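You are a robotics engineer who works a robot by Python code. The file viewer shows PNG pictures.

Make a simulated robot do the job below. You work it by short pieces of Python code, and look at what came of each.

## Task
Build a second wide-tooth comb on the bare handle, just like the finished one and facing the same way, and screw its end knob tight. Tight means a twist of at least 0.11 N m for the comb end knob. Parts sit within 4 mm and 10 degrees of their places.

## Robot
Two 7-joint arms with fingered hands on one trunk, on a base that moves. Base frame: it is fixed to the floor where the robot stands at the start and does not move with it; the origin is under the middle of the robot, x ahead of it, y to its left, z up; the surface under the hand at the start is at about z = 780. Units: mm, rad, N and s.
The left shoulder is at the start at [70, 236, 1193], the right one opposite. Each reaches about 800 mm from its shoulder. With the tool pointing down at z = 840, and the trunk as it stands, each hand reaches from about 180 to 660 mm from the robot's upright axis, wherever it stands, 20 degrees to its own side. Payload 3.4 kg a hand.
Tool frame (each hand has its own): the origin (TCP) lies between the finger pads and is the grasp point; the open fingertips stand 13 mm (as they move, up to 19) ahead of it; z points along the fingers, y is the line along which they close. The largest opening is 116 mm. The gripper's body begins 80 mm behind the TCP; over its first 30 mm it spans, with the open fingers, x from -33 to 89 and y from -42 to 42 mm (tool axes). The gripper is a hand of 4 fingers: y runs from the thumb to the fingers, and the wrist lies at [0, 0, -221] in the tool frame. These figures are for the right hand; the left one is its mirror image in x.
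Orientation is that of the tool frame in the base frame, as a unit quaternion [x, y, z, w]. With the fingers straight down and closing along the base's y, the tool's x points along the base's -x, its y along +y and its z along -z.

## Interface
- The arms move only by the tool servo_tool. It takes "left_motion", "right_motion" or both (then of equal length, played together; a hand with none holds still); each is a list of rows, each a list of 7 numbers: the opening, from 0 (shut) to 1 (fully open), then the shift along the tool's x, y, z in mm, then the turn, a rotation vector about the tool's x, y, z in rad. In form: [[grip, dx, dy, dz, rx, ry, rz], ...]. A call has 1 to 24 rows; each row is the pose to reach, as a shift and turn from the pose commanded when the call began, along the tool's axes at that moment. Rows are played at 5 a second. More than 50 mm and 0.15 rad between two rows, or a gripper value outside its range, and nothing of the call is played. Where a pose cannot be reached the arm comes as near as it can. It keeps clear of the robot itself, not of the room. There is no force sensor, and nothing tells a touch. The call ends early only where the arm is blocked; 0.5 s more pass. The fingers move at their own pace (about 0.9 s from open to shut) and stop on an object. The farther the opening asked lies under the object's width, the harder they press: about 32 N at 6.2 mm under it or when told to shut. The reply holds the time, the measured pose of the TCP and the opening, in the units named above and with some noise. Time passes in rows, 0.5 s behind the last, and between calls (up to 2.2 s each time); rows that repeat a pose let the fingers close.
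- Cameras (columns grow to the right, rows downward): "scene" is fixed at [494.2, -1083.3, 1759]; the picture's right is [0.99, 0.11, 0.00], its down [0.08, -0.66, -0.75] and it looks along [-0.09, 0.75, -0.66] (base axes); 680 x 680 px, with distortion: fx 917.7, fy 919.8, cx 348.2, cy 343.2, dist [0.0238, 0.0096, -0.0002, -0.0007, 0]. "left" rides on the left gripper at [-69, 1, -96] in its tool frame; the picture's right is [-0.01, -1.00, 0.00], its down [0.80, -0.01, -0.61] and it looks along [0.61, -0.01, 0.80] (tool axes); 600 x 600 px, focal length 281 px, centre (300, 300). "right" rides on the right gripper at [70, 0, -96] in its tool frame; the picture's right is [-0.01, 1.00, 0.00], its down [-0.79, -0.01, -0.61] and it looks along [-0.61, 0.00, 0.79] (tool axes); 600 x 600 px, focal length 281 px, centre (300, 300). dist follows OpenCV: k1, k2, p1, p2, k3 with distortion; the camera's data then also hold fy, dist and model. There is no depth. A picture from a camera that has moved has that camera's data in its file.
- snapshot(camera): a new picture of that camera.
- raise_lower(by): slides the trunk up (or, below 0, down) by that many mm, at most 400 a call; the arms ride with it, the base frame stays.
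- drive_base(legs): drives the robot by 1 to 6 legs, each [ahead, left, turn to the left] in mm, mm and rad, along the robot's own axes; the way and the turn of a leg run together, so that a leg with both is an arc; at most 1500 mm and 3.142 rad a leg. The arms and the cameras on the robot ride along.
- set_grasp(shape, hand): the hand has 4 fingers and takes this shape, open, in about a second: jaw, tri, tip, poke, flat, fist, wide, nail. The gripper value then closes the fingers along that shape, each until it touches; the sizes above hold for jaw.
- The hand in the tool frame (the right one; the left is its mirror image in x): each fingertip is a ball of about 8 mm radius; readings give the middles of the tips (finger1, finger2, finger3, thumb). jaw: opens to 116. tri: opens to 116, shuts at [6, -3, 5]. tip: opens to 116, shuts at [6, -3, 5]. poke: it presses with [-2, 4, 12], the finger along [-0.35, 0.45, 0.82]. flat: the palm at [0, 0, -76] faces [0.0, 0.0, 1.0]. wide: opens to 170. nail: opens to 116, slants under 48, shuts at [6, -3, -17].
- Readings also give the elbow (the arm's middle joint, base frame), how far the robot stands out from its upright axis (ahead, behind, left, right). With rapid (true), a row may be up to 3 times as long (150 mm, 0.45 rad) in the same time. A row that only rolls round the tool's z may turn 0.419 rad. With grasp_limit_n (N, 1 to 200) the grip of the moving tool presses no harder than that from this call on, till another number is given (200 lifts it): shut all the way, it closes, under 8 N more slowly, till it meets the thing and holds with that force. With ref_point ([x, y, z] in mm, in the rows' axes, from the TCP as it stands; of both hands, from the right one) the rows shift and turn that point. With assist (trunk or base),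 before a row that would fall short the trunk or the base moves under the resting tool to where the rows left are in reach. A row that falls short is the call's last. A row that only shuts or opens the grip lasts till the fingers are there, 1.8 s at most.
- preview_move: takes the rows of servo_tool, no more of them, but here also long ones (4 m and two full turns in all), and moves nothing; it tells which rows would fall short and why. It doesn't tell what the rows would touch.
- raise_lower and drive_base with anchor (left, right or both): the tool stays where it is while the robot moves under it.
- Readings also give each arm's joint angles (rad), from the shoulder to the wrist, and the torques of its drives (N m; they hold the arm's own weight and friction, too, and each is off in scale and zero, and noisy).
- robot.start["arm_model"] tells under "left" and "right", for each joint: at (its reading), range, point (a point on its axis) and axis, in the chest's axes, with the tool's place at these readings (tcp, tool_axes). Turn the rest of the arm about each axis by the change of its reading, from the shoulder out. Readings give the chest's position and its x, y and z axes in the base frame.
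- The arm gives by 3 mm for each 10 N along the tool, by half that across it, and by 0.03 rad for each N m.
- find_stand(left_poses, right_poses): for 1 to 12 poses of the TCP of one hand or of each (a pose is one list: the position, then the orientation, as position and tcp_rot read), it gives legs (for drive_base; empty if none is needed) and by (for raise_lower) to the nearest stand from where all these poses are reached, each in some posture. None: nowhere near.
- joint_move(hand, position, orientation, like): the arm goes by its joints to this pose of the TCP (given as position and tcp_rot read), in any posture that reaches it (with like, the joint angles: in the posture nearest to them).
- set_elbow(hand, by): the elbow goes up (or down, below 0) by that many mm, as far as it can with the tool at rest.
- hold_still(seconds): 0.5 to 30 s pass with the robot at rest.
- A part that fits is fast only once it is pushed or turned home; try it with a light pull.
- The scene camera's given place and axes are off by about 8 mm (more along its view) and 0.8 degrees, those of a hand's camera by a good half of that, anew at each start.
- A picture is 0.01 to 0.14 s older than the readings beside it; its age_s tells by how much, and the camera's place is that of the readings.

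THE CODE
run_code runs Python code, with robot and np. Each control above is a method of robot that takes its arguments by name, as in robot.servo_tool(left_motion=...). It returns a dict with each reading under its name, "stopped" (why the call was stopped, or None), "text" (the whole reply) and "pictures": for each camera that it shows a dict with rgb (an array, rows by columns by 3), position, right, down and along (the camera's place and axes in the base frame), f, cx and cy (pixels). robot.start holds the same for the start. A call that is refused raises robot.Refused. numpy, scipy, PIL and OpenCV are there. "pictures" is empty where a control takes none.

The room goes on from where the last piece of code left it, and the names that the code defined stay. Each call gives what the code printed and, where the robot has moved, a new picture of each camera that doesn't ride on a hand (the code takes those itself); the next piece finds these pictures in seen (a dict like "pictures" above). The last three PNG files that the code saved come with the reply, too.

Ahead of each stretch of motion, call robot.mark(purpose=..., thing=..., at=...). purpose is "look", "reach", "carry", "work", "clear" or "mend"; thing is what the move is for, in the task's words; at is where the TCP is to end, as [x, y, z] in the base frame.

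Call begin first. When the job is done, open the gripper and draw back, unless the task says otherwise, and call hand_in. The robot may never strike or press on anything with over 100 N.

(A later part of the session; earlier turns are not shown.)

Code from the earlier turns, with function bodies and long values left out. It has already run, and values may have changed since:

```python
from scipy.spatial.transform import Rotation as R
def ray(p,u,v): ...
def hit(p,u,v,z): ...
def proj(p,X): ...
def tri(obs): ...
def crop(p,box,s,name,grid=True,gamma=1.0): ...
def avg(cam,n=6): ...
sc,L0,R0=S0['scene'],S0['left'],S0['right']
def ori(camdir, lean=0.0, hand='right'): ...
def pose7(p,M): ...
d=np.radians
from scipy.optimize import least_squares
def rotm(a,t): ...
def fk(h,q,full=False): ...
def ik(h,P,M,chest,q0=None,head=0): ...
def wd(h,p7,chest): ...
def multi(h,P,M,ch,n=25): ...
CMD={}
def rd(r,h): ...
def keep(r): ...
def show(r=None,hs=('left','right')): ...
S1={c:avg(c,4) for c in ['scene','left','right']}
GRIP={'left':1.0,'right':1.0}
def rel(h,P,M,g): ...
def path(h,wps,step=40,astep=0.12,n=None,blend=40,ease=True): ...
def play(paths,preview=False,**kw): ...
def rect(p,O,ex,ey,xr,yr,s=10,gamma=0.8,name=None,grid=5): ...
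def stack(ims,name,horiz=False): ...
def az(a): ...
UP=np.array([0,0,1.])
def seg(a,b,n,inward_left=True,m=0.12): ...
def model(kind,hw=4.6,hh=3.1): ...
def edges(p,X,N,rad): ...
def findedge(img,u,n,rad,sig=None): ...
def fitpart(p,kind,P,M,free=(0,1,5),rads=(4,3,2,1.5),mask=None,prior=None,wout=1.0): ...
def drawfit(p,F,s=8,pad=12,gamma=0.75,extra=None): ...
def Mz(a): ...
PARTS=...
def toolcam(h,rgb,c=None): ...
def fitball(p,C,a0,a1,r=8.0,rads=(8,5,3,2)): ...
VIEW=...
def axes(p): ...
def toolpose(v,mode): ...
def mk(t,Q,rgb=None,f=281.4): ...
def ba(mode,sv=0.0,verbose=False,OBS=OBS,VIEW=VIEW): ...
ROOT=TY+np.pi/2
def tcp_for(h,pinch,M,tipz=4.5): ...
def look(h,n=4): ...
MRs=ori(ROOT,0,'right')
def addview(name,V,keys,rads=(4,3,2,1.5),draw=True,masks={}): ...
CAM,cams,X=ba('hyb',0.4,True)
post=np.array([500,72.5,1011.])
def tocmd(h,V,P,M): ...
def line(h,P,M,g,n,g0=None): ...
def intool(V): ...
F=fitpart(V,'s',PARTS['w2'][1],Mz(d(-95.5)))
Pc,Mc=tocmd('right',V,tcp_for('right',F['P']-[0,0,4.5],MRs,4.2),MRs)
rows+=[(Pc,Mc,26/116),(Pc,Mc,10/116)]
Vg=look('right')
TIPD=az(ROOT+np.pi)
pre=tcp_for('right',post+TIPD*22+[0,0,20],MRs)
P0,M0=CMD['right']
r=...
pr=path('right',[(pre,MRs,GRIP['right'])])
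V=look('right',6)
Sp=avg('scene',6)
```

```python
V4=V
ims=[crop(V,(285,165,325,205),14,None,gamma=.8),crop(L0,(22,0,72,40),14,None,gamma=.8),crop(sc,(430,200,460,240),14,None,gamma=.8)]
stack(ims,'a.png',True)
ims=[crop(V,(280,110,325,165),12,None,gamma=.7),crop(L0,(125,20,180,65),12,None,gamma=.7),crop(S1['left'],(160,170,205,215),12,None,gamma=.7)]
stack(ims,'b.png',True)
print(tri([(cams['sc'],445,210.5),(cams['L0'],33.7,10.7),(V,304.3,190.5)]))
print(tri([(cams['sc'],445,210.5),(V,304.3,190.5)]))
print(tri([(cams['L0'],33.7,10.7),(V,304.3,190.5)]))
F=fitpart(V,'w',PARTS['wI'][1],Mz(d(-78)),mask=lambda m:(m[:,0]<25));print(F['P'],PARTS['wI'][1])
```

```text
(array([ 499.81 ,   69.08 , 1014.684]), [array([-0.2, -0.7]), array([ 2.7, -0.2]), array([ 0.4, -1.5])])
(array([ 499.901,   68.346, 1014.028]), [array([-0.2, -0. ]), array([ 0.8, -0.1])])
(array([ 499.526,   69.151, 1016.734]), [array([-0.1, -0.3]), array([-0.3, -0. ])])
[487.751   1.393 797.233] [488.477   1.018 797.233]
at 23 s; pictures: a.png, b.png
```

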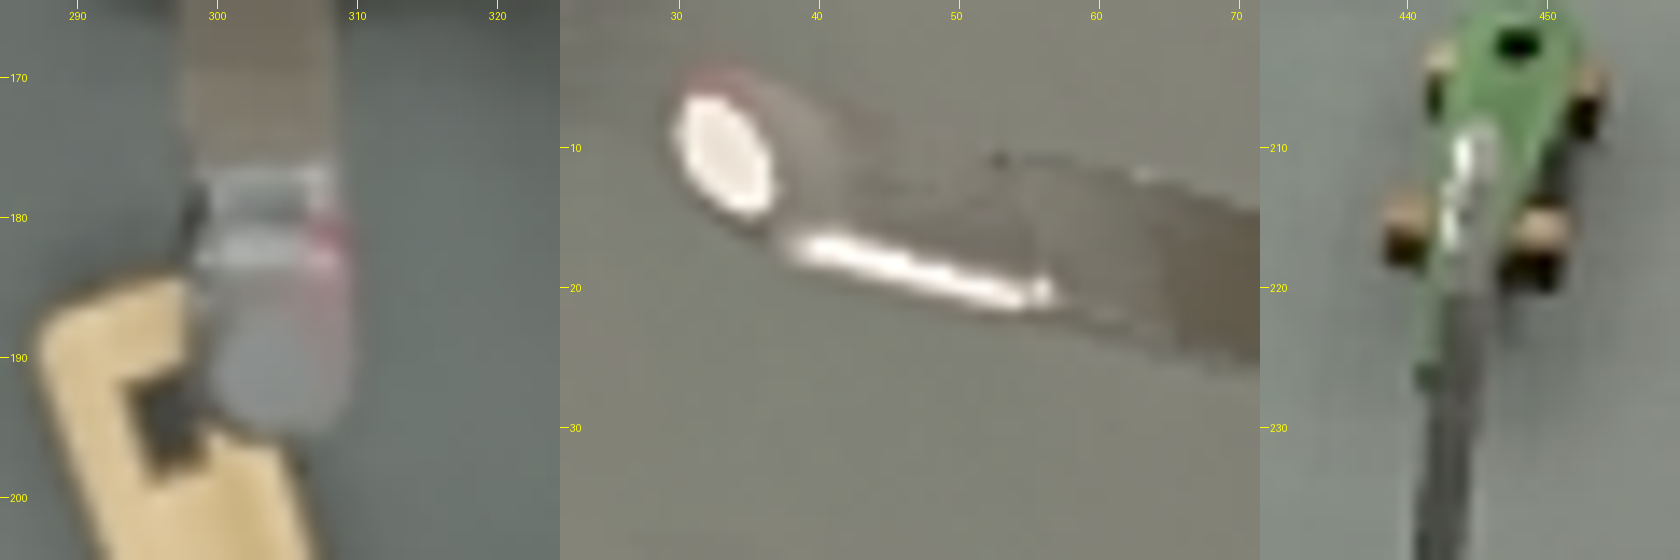

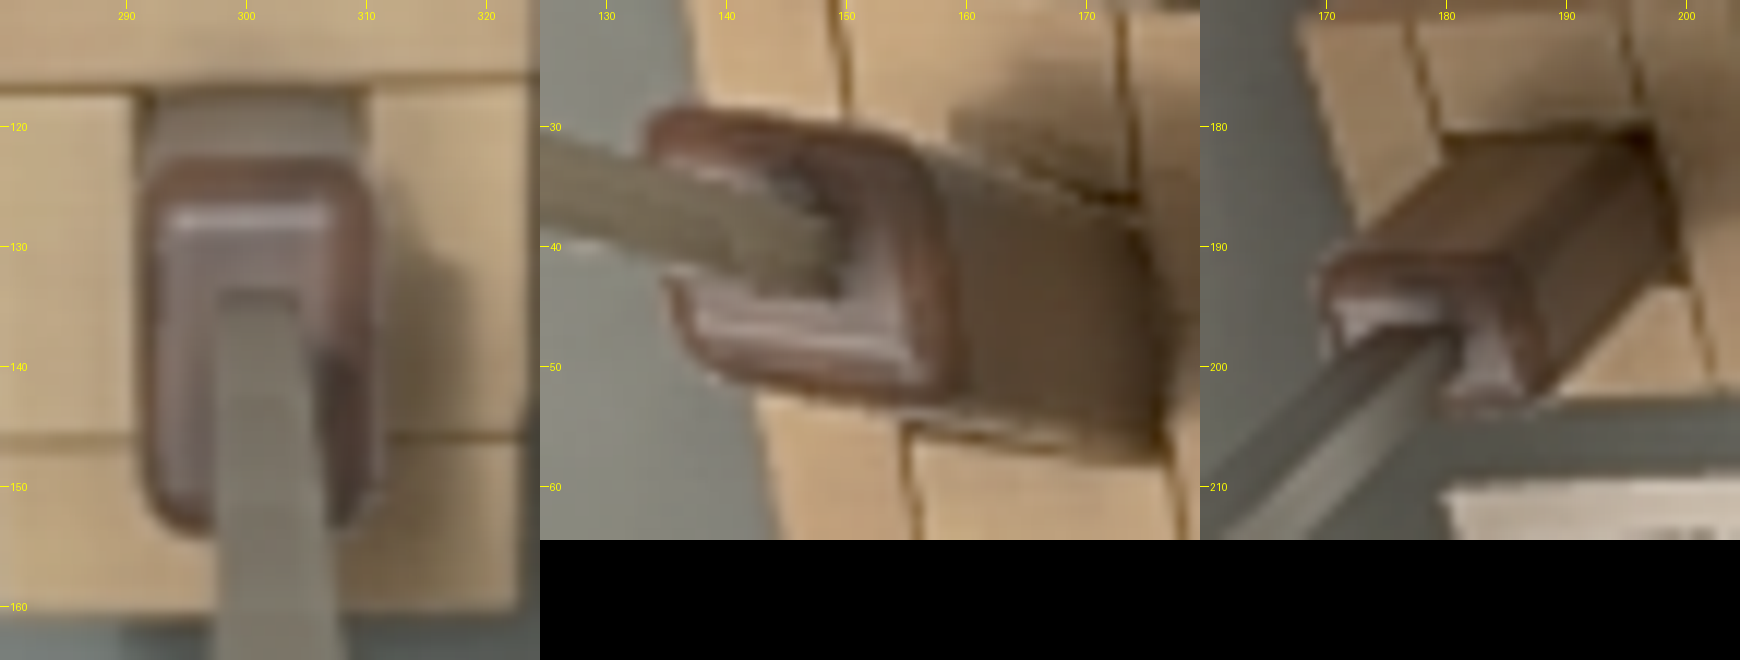

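```python
print('handle top',tri([(V,301.0,139.0),(cams['L0'],145.5,40.5),(cams['L1'],178.7,197.5)]))
print('stand corners',tri([(V,279,160.3),(cams['L0'],190,74),(cams['L1'],203.2,202)]))
for z in (886,888):print(hit(V,301,133.7,z),hit(V,301,139,z))
print('stand edge yaw',[np.degrees(np.arctan2(*(hit(V,*b,836)-hit(V,*a,836))[1::-1])) for a,b in [((277,117),(324,116)),((278,146.3),(323,145.7)),((279,160.3),(322.3,160)),((276,99),(278.8,160)),((324.3,98.5),(322.5,160))]])
def held(V,kind,hx,zt,free=(0,1,2,3,4,5),prior=(0.01,0.01,0.3,0.3,0.3,0.01),rads=(6,4,3,2,1.5)):
    """pose of the held part in the tool frame; hx: the hole's distance from the tool axis toward the camera"""
    s=1 if V['h']=='right' else -1
    M=np.stack([[-s,0,0],np.cross([0,0,-1],[-s,0,0]),[0,0,-1]],1).astype(float)
    fx=hx-19
    msk=lambda m:~((m[:,4]==0)&(np.abs(m[:,3])>0.7)&((np.abs(m[:,0]-fx)<6)|(np.abs(m[:,0]-fx-38)<7)))
    return fitpart(intool(V),kind,[s*hx,0,zt],M,free=free,prior=[prior[i] for i in free],rads=rads,mask=msk)
for VV in (Vg,V):
    for free in [(0,1,5),(0,1,2,5),(0,1,2,3,4,5)]:
        H=held(VV,'s',20,-1,free);print(free,H['P'].round(2),H['M'][:,0].round(3),H['M'][:,2].round(3),round(H['rms'],2))
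print('expected',Vg['tool'][1].T@(np.array([461.06,-451.1,808.9])-Vg['tool'][0]))
drawfit(intool(V),H,10).save('a.png')
```

```text
handle top (array([499.706,  68.826, 883.758]), [array([ 0.6, -0.1]), array([0.6, 0.5]), array([-0.3,  0.2])])
stand corners (array([478.857,  49.878, 849.296]), [array([ 1.4, -0.8]), array([-4.5, -1.4]), array([4.1, 1.1])])
[499.632  72.561 886.   ] [499.281  69.094 886.   ]
[499.642  72.801 888.   ] [499.294  69.363 888.   ]
stand edge yaw [np.float64(-4.950782324006775), np.float64(-5.310436643517101), np.float64(-5.633526305574519), np.float64(-95.63912950745133), np.float64(-94.95773780206916)]
(0, 1, 5) [18.76  0.4  -1.  ] [-1.     0.004  0.   ] [ 0.  0. -1.] 0.68
(0, 1, 2, 5) [17.78  0.36  0.89] [-1.     0.005  0.   ] [ 0.  0. -1.] 0.55
(0, 1, 2, 3, 4, 5) [17.26  0.34  1.9 ] [-1.     0.007 -0.024] [ 0.024 -0.008 -1.   ] 0.52
(0, 1, 5) [19.02 -0.12 -1.  ] [-1.    0.01  0.  ] [ 0.  0. -1.] 0.49
(0, 1, 2, 5) [17.7  -0.18  1.41] [-1.     0.011  0.   ] [ 0.  0. -1.] 0.17
(0, 1, 2, 3, 4, 5) [17.64 -0.19  1.53] [-1.     0.012 -0.003] [ 0.003 -0.004 -1.   ] 0.17
expected [16.989  0.105 -1.027]
at 23 s; pictures: a.png
```

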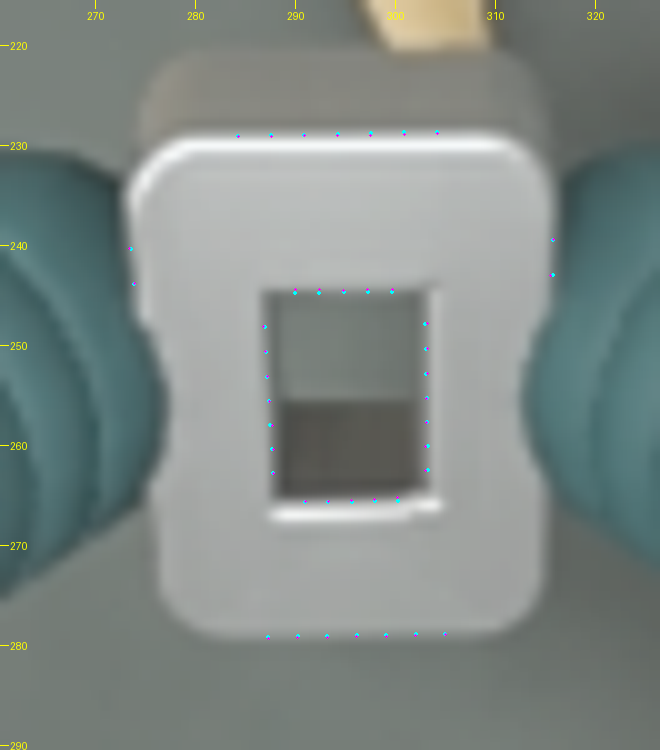

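```python
VIEW['Rg']=('right',Vg['raw'],Vg['rd']);VIEW['R4']=('right',V4['raw'],V4['rd'])
for v in VIEW: print(v,(toolpose(VIEW[v],'cam')[0]-toolpose(VIEW[v],'tcp')[0]).round(2),R.from_matrix(toolpose(VIEW[v],'cam')[1]@toolpose(VIEW[v],'tcp')[1].T).as_rotvec().round(4))
ims=[]
for k in ('w1','k4'):
    try:
        F=fitpart(Vg,'s',PARTS[k][1],Mz(d(-95.5)),rads=(7,5,3,2));print(k,F['P']-PARTS[k][1],F['rms']);ims.append(drawfit(Vg,F,5))
    except Exception as e: print(k,e)
stack(ims,'a.png',True)
crop(Vg,(0,0,600,600),2,'b.png');
```

```text
L0 [ 1.01  0.87 -1.02] [-0.001  0.    -0.001]
R0 [-0.04 -0.62  0.46] [0.002 0.001 0.   ]
L1 [-0.35  0.25  0.17] [ 0.    -0.    -0.001]
R1 [ 0.97  0.5  -1.3 ] [-0.    -0.001 -0.   ]
L2 [-0.99  0.73  0.84] [-0.    -0.001  0.001]
R2 [-0.84  0.08  0.84] [-0.002  0.001 -0.   ]
R3 [-0.06  1.12 -1.31] [ 0.003 -0.001 -0.001]
Rg [-0.22 -0.45 -0.12] [-0.001 -0.002 -0.   ]
R4 [ 1.24 -1.3   0.48] [-0.001 -0.003  0.002]
w1 [1.693 1.669 0.   ] 0.4522350171584942
k4 [0.489 0.906 0.   ] 0.7502111227557094
at 23 s; pictures: a.png, b.png
```

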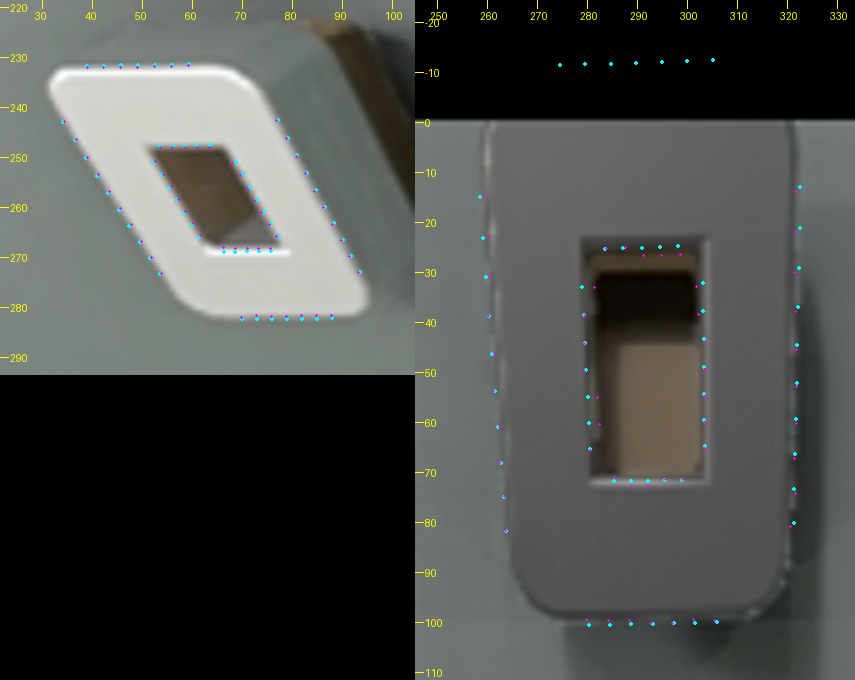

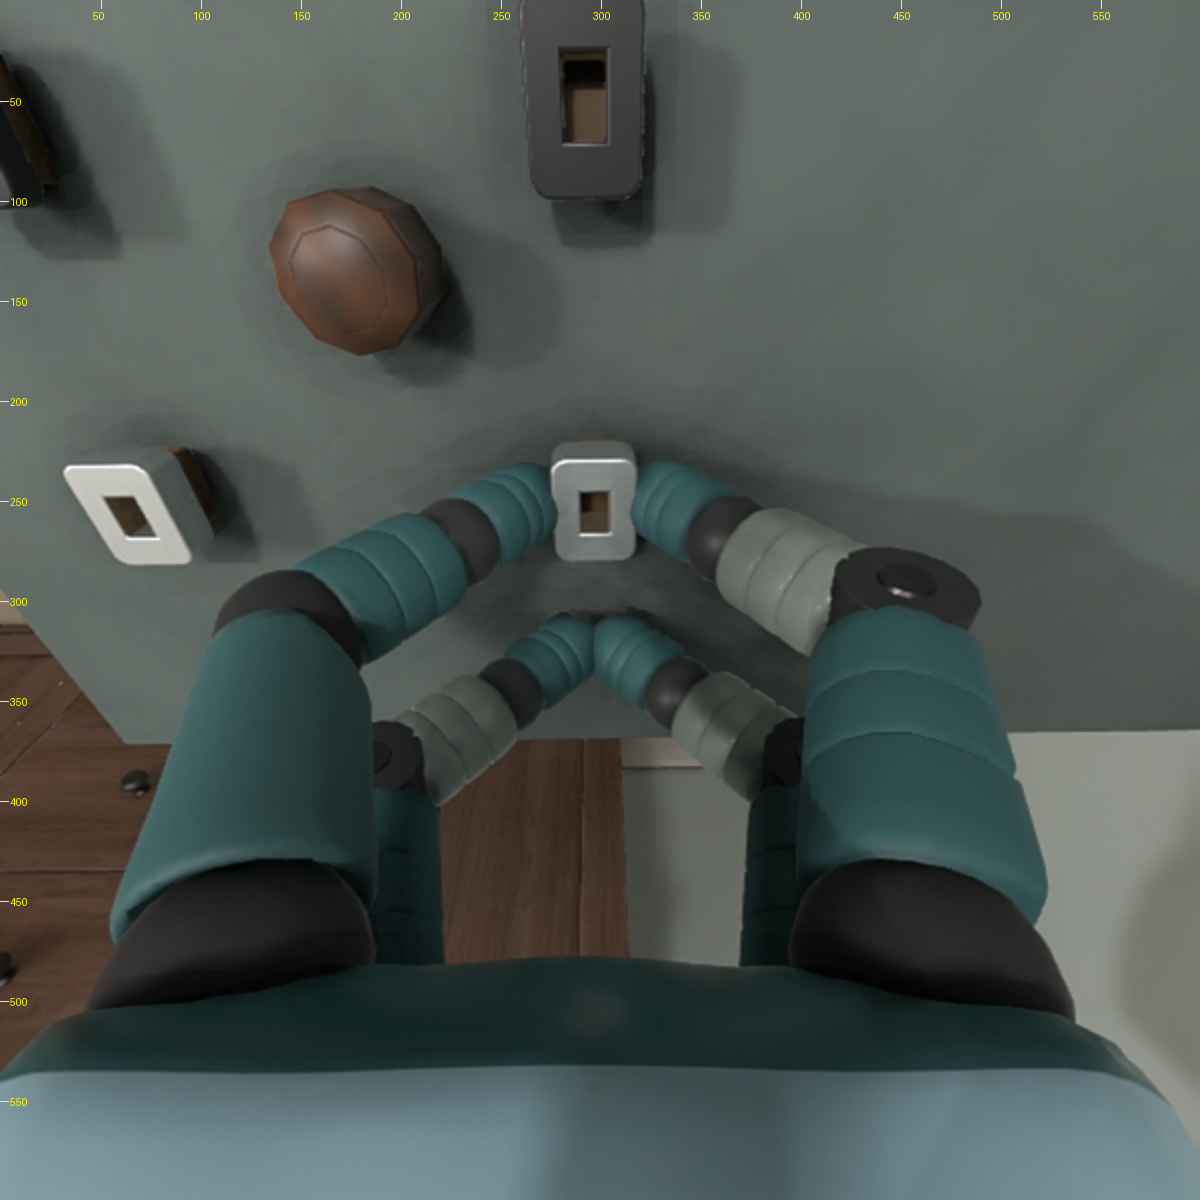

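```python
PZ=1016.0; post=np.array([499.6,69.0,PZ]); PY=d(-95.4); TIPD=az(PY); SIDE=np.cross(UP,TIPD); ROOT=PY+np.pi
def fitpost(V,g=None,zlow=930,tip=True,rads=(6,4,2.5,2),zhigh=1001,along=None):
    """side edges of the flat spine and the far rim of its tip; returns the axis at the tip's height"""
    g=(post if g is None else g).copy();img=np.sqrt(V['rgb'].astype(float)*255)
    pts=[];nrm=[];tan=[]
    for z in np.linspace(zlow,zhigh,14):
        for s in(-1,1): pts.append(-3.4*TIPD+s*2.3*SIDE+(z-PZ)*UP);nrm.append(s*SIDE);tan.append(UP)
    if tip:
        for a in np.radians(np.linspace(-100,100,17)):
            n=np.cos(a)*TIPD+np.sin(a)*SIDE;pts.append(n*2.05-1.0*UP);nrm.append(n);tan.append(np.cross(UP,n))
    pts,nrm,tan=map(np.array,(pts,nrm,tan));x=np.zeros(3)
    Wf=lambda x:g+x[0]*TIPD+x[1]*SIDE+pts+x[2]*nrm
    for rad in rads:
        W=Wf(x);u=proj(V,W);t=proj(V,W+0.2*tan)-u;t/=np.linalg.norm(t,axis=1)[:,None]
        n=np.stack([t[:,1],-t[:,0]],1);n*=np.sign(np.sum(n*(proj(V,W+0.2*nrm)-u),1))[:,None]
        off,st=findedge(img,u,n,rad);e=u+off[:,None]*n;w=np.clip(st/5,0,1)
        x=least_squares(lambda x:np.r_[w*np.sum((proj(V,Wf(x))-e)*n,1),x[0]*(0.02 if tip else 20),x[2]*(8 if rad>3 else 2)],x,loss='soft_l1',f_scale=.4).x
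    res=np.sum((proj(V,Wf(x))-e)*n,1)
    return dict(P=g+x[0]*TIPD+x[1]*SIDE,x=x,u=proj(V,Wf(x)),e=e,w=w,rms=float(np.sqrt(np.sum(w*np.minimum(res**2,2))/w.sum())))
def ts(v): return np.array([v@TIPD,v@SIDE,v[2]]).round(2)
G=fitpost(V4);print(G['P'],G['x'],G['rms'])
H=held(V4,'s',19,0.3,(0,1,5));print(H['P'])
def goal(V,H,G,zbot,th):
    """tool pose (in V's frame) that puts the slot on the spine's axis with the part's underside at zbot"""
    Pv,Mv=V['tool'];Mp=Mv@H['M'];Mt=Mz(PY)@Mp.T@Mv
    return np.array([G['P'][0],G['P'][1],zbot+th])-Mt@H['P'],Mt
Pg,Mg=goal(V4,H,G,PZ+3,9);print(Pg-V4['tool'][0],R.from_matrix(Mg@V4['tool'][1].T).as_rotvec())
drawfit(V4,G,10).save('a.png')
Pc,Mc=tocmd('right',V4,Pg,Mg)
play({'right':line('right',Pc,Mc,GRIP['right'],3)})
V5=look('right',6);G5=fitpost(V5,zlow=900,zhigh=985,tip=False);H5=held(V5,'s',19,0.3,(0,1,5))
print('hole - spine',ts(V5['tool'][0]+V5['tool'][1]@H5['P']-G5['P']),G5['rms'])
stack([drawfit(V5,G5,7,pad=25),crop(V5,(260,130,340,290),7,None)],'b.png',True);
```

```text
[ 499.379   68.701 1016.   ] [ 0.319 -0.192  0.263] 0.46448995889382494
[18.305 -0.154  0.3  ]
[ 5.141 19.078 -4.2  ] [ 0.002  0.004 -0.012]
right t 23.8 at [ 498.3   50.4 1030.4] err [-2.9 -0.4 -0.9] rot [-0.002 -0.004  0.007] open 12.1
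hole - spine [ 0.35  0.57 14.08] 0.46487450353525317
at 24 s; pictures: scene, a.png, b.png
```

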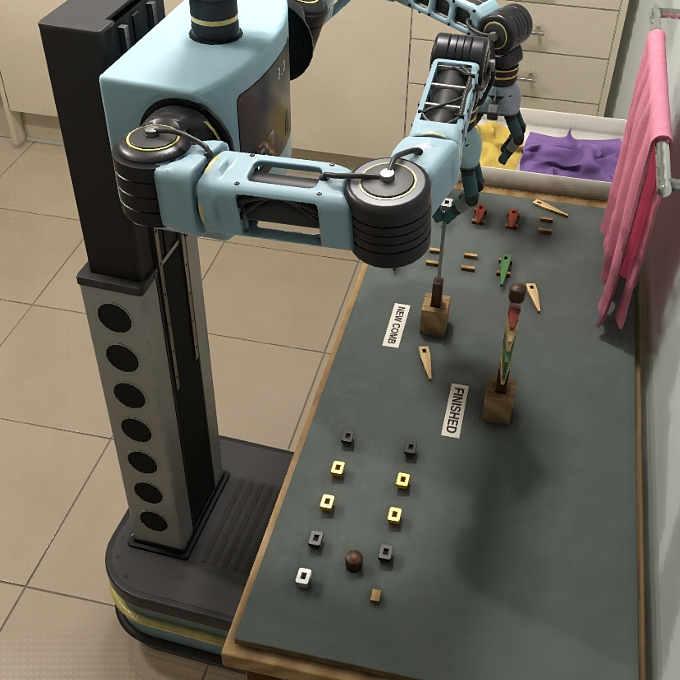

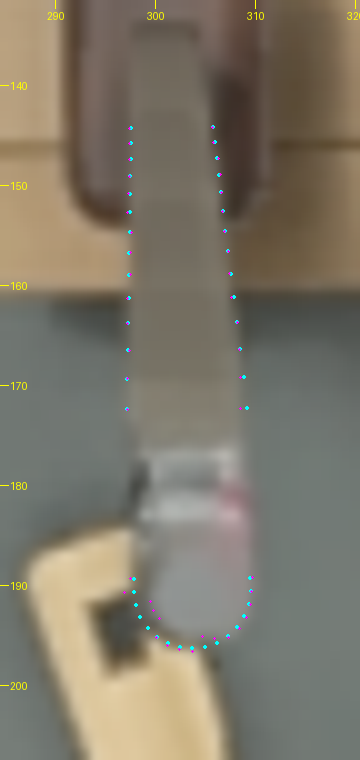

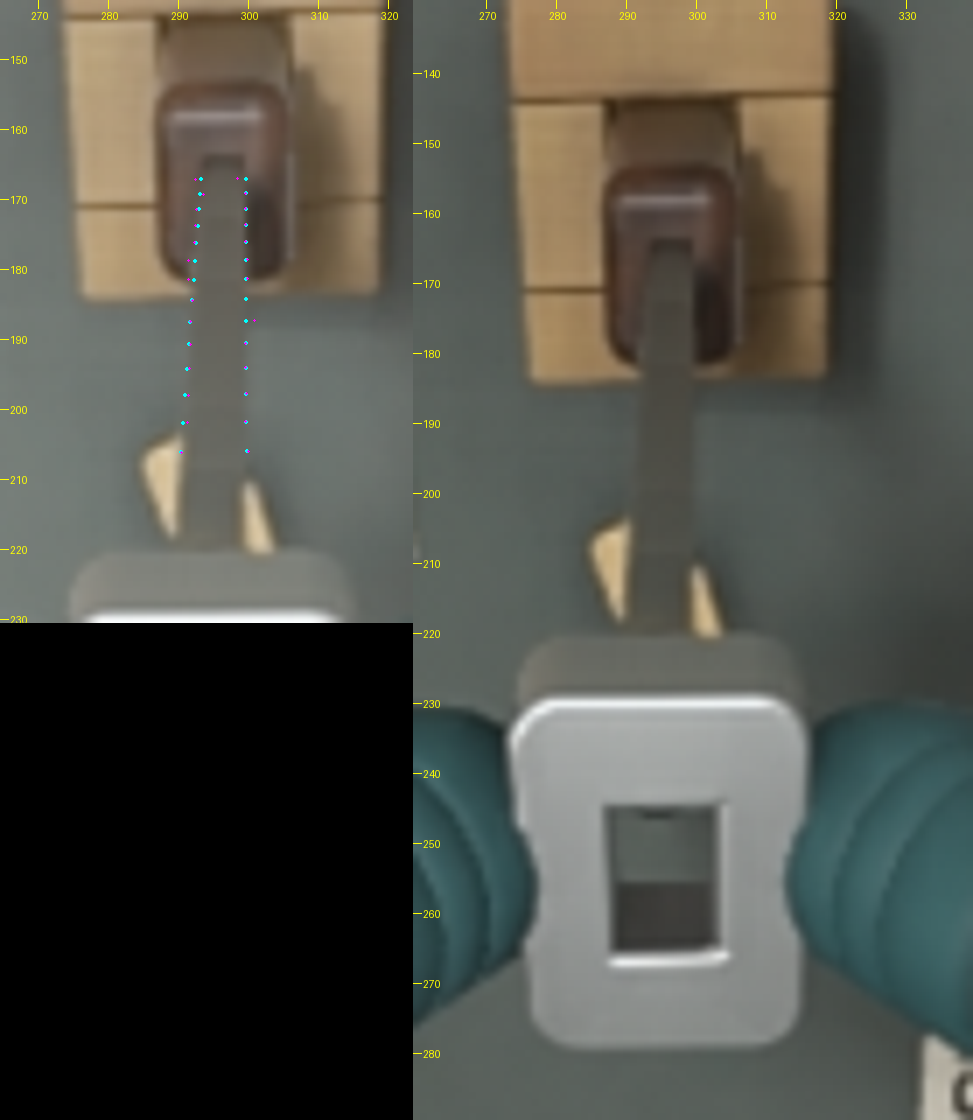

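```python
P0,M0=CMD['right'];P0=P0-0.15*SIDE
play({'right':[(P0-[0,0,z],M0,GRIP['right']) for z in (3,7,12,18,25,30)]})
V6=look('right',4);H6=held(V6,'s',19,0.3,(0,1,5));print(H6['P'],H5['P'],H6['rms'])
crop(V6,(240,130,360,320),6,'a.png');
```

```text
right t 25.5 at [499.6  52.1 998.6] err [-1.5  1.3 -2.7] rot [-0.001 -0.005  0.006] open 12.1
[18.283 -0.203  0.3  ] [18.293 -0.165  0.3  ] 0.4556237046952591
at 25 s; pictures: scene, a.png
```

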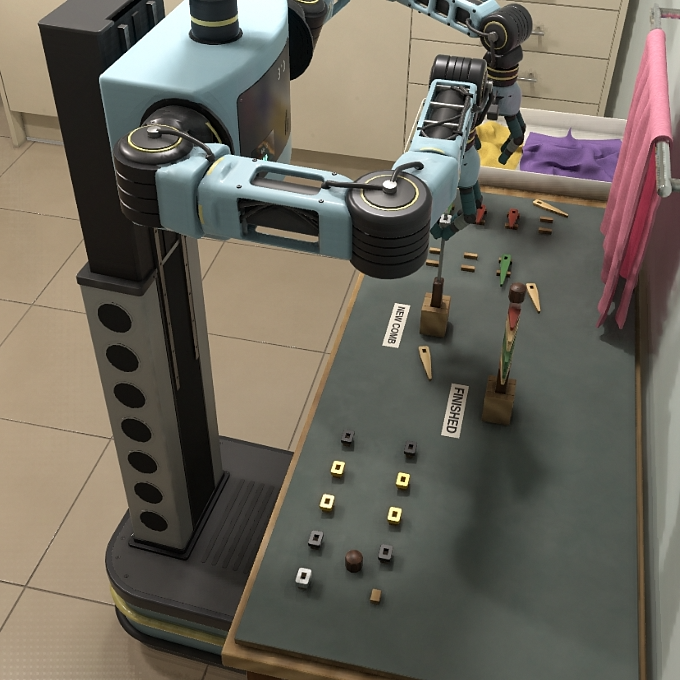

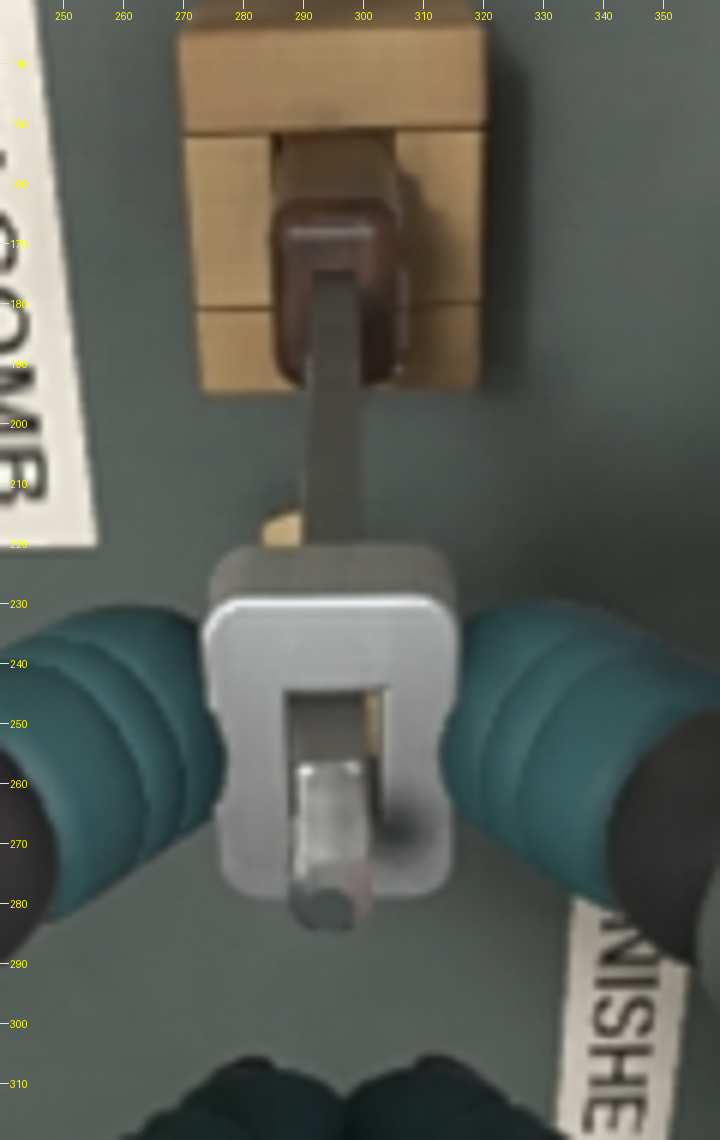

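```python
C=cams['sc']
def hity(p,u,v,y): dd=ray(p,u,v);return p['position']+dd*(y-p['position'][1])/dd[1]
for uv,dy in [((280,316),-6),((250,313),-6),((236,322),-12),((248,314),-12),((220.5,305.5),-12),((348,338),-8),((368,339),-8),((369,315),-8)]:
    w=hity(C,*uv,-407.3+dy)-np.array([383,-407.3,1079]);print(uv,'tool x,z',round(-w[0],1),round(-w[2],1))
c2=cams['L2']
for uv in [(290,140),(290,152),(319,196),(319,206)]:
    w=hit(c2,*uv,798.8)-PARTS['rC'][1];print(uv,ts(w))
print(CAM['left'][0],CAM['right'][0])
P0,M0=CMD['right'];P1=P0-0.5*SIDE-[0,0,52];g=GRIP['right']
play({'right':line('right',P1,M0,g,5)})
V7=look('right',4);crop(V7,(200,150,400,480),4,'a.png');show(hs=['right'])
```

```text
(280, 316) tool x,z 31.4 -111.9
(250, 313) tool x,z 60.9 -112.1
(236, 322) tool x,z 73.9 -104.1
(248, 314) tool x,z 61.3 -115.7
(220.5, 305.5) tool x,z 87.7 -123.0
(348, 338) tool x,z -35.3 -93.9
(368, 339) tool x,z -54.8 -95.0
(369, 315) tool x,z -55.0 -125.1
(290, 140) [38.13 10.31 -5.97]
(290, 152) [30.69 10.43 -5.97]
(319, 196) [  0.24 -11.47  -5.97]
(319, 206) [ -7.51 -11.82  -5.97]
[-65.898   0.983 -91.118] [ 70.756   2.236 -96.839]
right t 26.9 at [499.9  51.7 947.2] err [-0.7  0.9 -2.1] rot [-0.002 -0.004  0.006] open 12.1
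t 26.9 stopped None
  right [499.9, 51.7, 947.2] [0.742, 0.67, 0.0, 0.0] open 12.1 tips [[18.7, 13.0, 3.5], [-19.2, 5.5, 1.3], [-18.9, -6.1, 0.9], [18.8, -13.1, 4.3]]
     q [1.466, 0.15, -1.557, 1.754, 1.464, -1.587, 1.555] tq [10.64, -0.01, 5.15, 0.13, -0.1, 0.29, -0.07] elbow [432.8, -251.2, 1169.0]
at 27 s; pictures: scene, a.png
```

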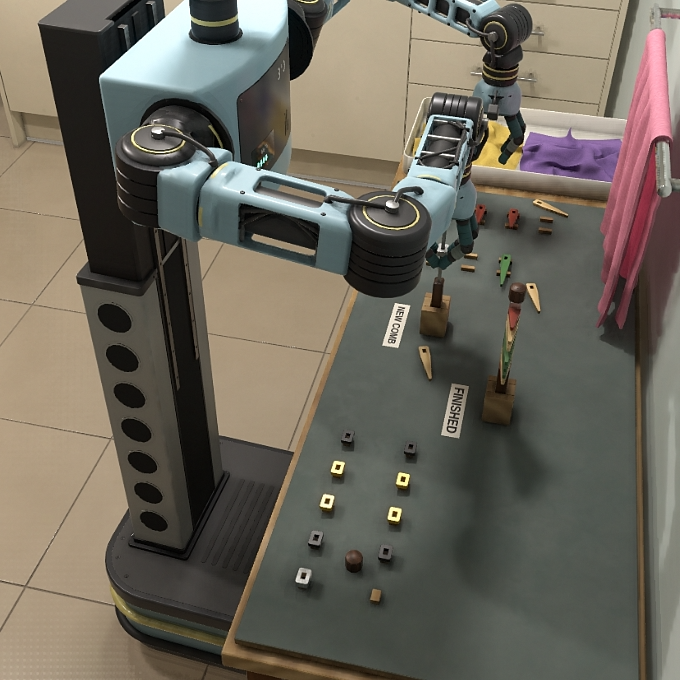

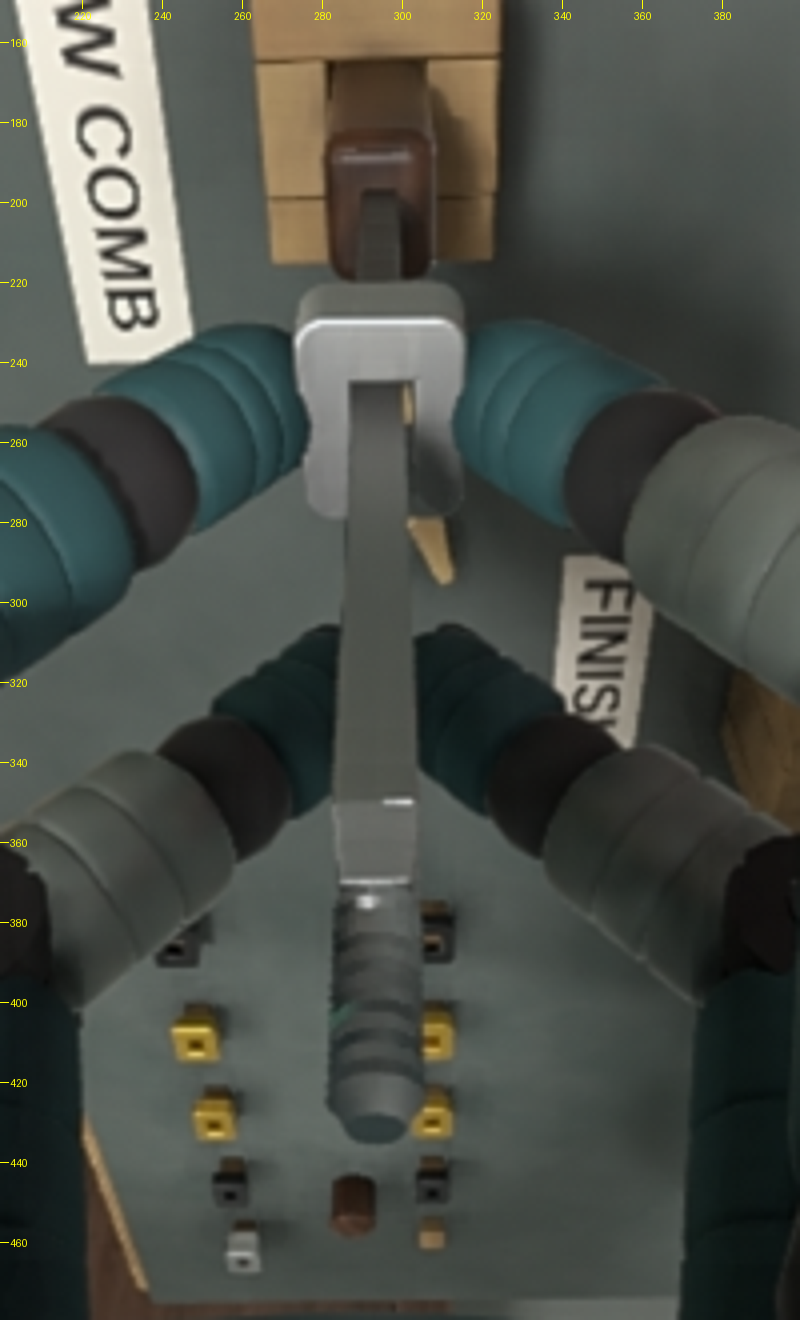

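```python
def hitpl(p,u,v,O,n): dd=ray(p,u,v);return p['position']+dd*((O-p['position'])@n)/(dd@n)
Pv,Mv=V7['tool'];ax=Pv+Mv@np.array([18.3,-0.5,0]);
for nm,uv,o in [('top',(293.5,431.5),0),('stud base',(293,370),-2.2),('shoulder',(293,349.5),-4)]: print(nm,hitpl(V7,*uv,ax+o*TIPD,TIPD)-[0,0,0])
MRs=ori(ROOT,0,'right');MLs=ori(ROOT,0,'left')
def toothM(k): return ori(d(PARTS[k][2])+np.pi,0,'left')
def hoverL(k,dl,up=35):
    kind,P,yaw=PARTS[k];M=toothM(k);return tcp_for('left',P+az(d(yaw))*dl+[0,0,up],M),M
def hoverR(k,up=30): return tcp_for('right',PARTS[k][1]+[0,0,up],MRs),MRs
GO=27/116
P0,M0=CMD['right']
robot.mark(purpose='clear',thing='white spacer',at=[float(v) for v in P0+TIPD*60+[0,0,20]])
play({'right':[(P0,M0,GO)]})
V8=look('right',2)
Ph,Mh=hoverR('k3');Pl,Ml=hoverL('rC',21)
pr=path('right',[(P0+TIPD*70+[0,0,15],M0,GO),(Ph+[0,30,50],Mh,GO),(Ph,Mh,GO)])
pl=path('left',[(Pl+[0,0,40],ori(ROOT-0.6,0,'left'),GO),(Pl,Ml,GO)],astep=0.14)
print(len(pr),len(pl))
play({'right':pr,'left':pl},preview=True)
crop(V8,(200,150,400,480),4,'a.png');
```

```text
top [ 501.993   69.886 1016.619]
stud base [ 501.949   72.1   1003.824]
shoulder [502.096  73.894 999.39 ]
right t 28.1 at [500.1  51.8 947.4] err [-0.5  1.  -1.9] rot [-0.001 -0.005  0.006] open 28.5
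10 24
every row is in reach
left fingertips at the last pose, as now bent (base frame): [[540.0, 396.0, 840.0], [536.0, 358.0, 839.0], [586.0, 353.0, 840.0], [590.0, 391.0, 839.0]]
right fingertips at the last pose, as now bent (base frame): [[505.0, -214.0, 835.0], [502.0, -252.0, 835.0], [460.0, -248.0, 835.0], [463.0, -210.0, 835.0]]
at 28 s; pictures: scene, a.png
```

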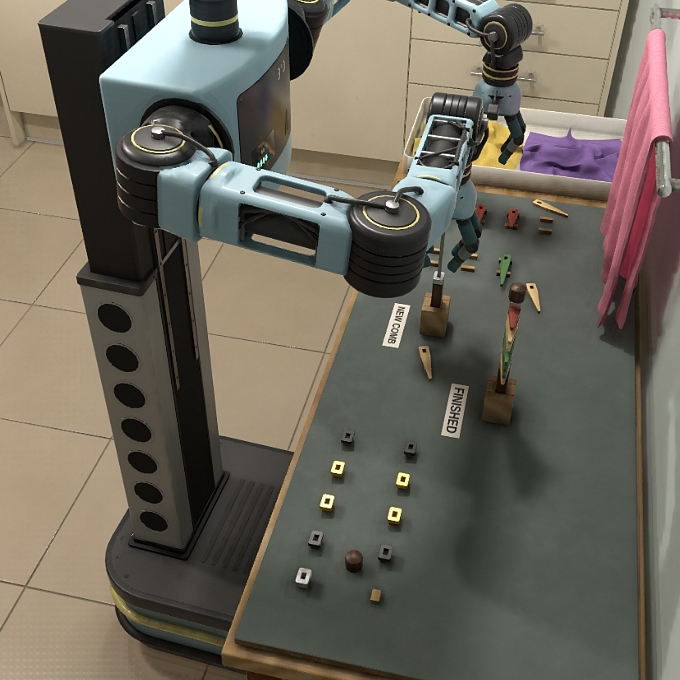

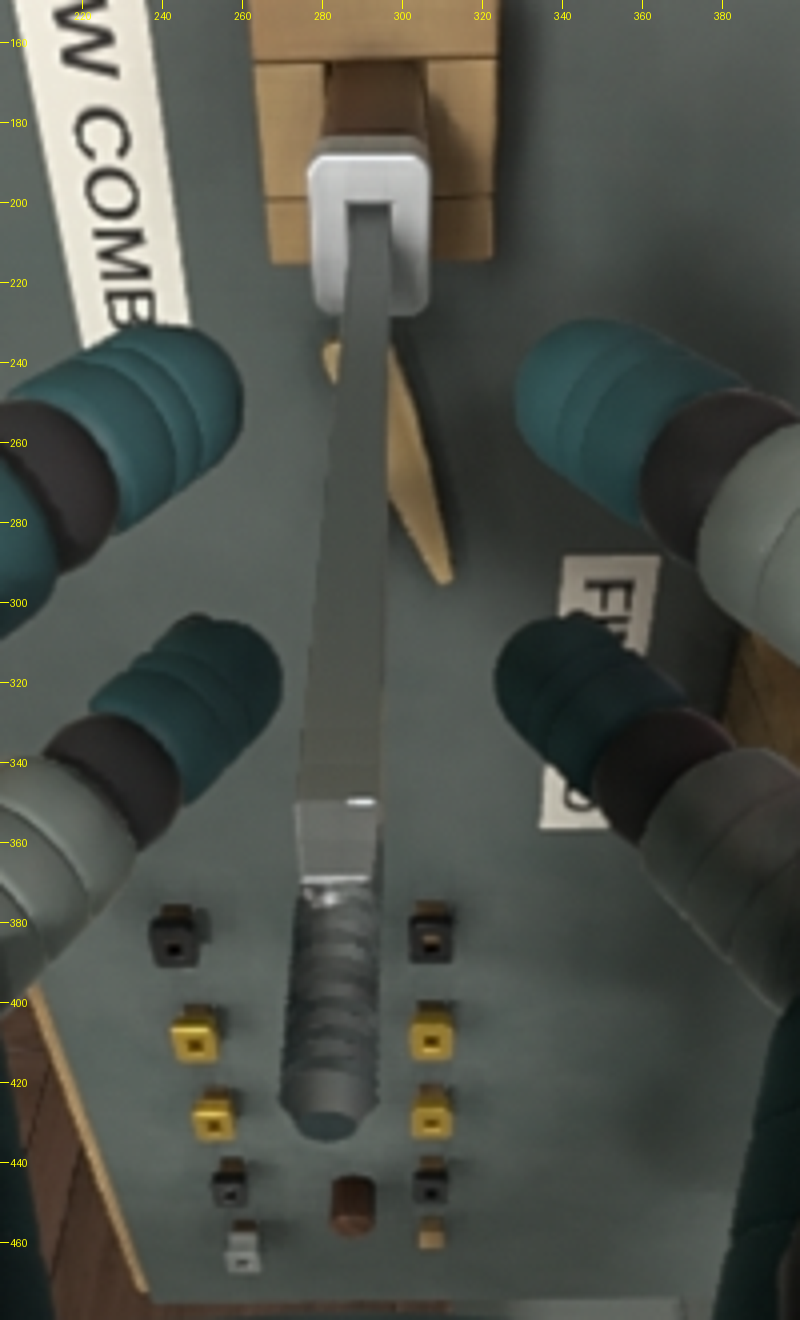

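```python
robot.mark(purpose='reach',thing='red tooth',at=[float(v) for v in Pl-[0,0,38]])
pr=path('right',[(P0+TIPD*70+[0,0,15],M0,GO),(Ph+[0,30,50],Mh,GO),(Ph,Mh,GO)],step=30)
play({'right':pr,'left':pl});show()
VL=look('left');VR=look('right')
crop(VL,(0,0,600,600),2,'a.png')
ims=addview('L5',VL,['rC','rD','gB'],rads=(6,4,3,2));ims+=addview('R5',VR,['k3','k1'],rads=(5,4,3,2));stack(ims,'b.png',True);
```

```text
right t 33.4 at [ 482.1 -231.4  839. ] err [ 0.5 -1.1 -1. ] rot [-0.004 -0.004  0.004] open 28.3
left t 33.4 at [563.1 374.8 843.9] err [ 0.7  1.2 -0.4] rot [ 0.001 -0.001 -0.001] open 27.7
t 33.4 stopped None
  left [563.1, 374.8, 843.9] [-0.671, 0.742, 0.0, 0.001] open 27.7 tips [[-19.1, 21.4, 4.1], [19.1, 22.1, 5.8], [18.5, -21.8, 4.9], [-19.2, -21.9, 5.2]]
     q [0.995, 1.482, -1.381, 1.983, -1.78, 1.239, 0.579] tq [6.32, 5.55, 4.36, 1.18, -0.13, -0.12, -0.03] elbow [319.7, 535.0, 1173.2]
  right [482.1, -231.4, 839.0] [0.738, 0.674, 0.0, 0.003] open 28.3 tips [[18.7, 21.0, 3.7], [-18.1, 21.2, 4.9], [-18.8, -21.7, 3.8], [19.2, -21.7, 4.1]]
     q [1.304, 1.075, -1.717, 2.079, 1.257, -1.304, 0.998] tq [8.35, 1.85, 4.89, 1.82, 0.05, 0.14, -0.09] elbow [277.6, -444.3, 1152.4]
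rC [0.71 0.86 0.  ] yaw -95.1 rms 0.45
rD [1.07 0.84 0.  ] yaw -95.4 rms 0.36
gB [0.73 0.74 0.  ] yaw -95.2 rms 0.58
k3 [-0.53  1.13  0.  ] yaw -95.8 rms 0.52
k1 [-0.72  1.36  0.  ] yaw -96.3 rms 0.57
at 33 s; pictures: scene, a.png, b.png
```

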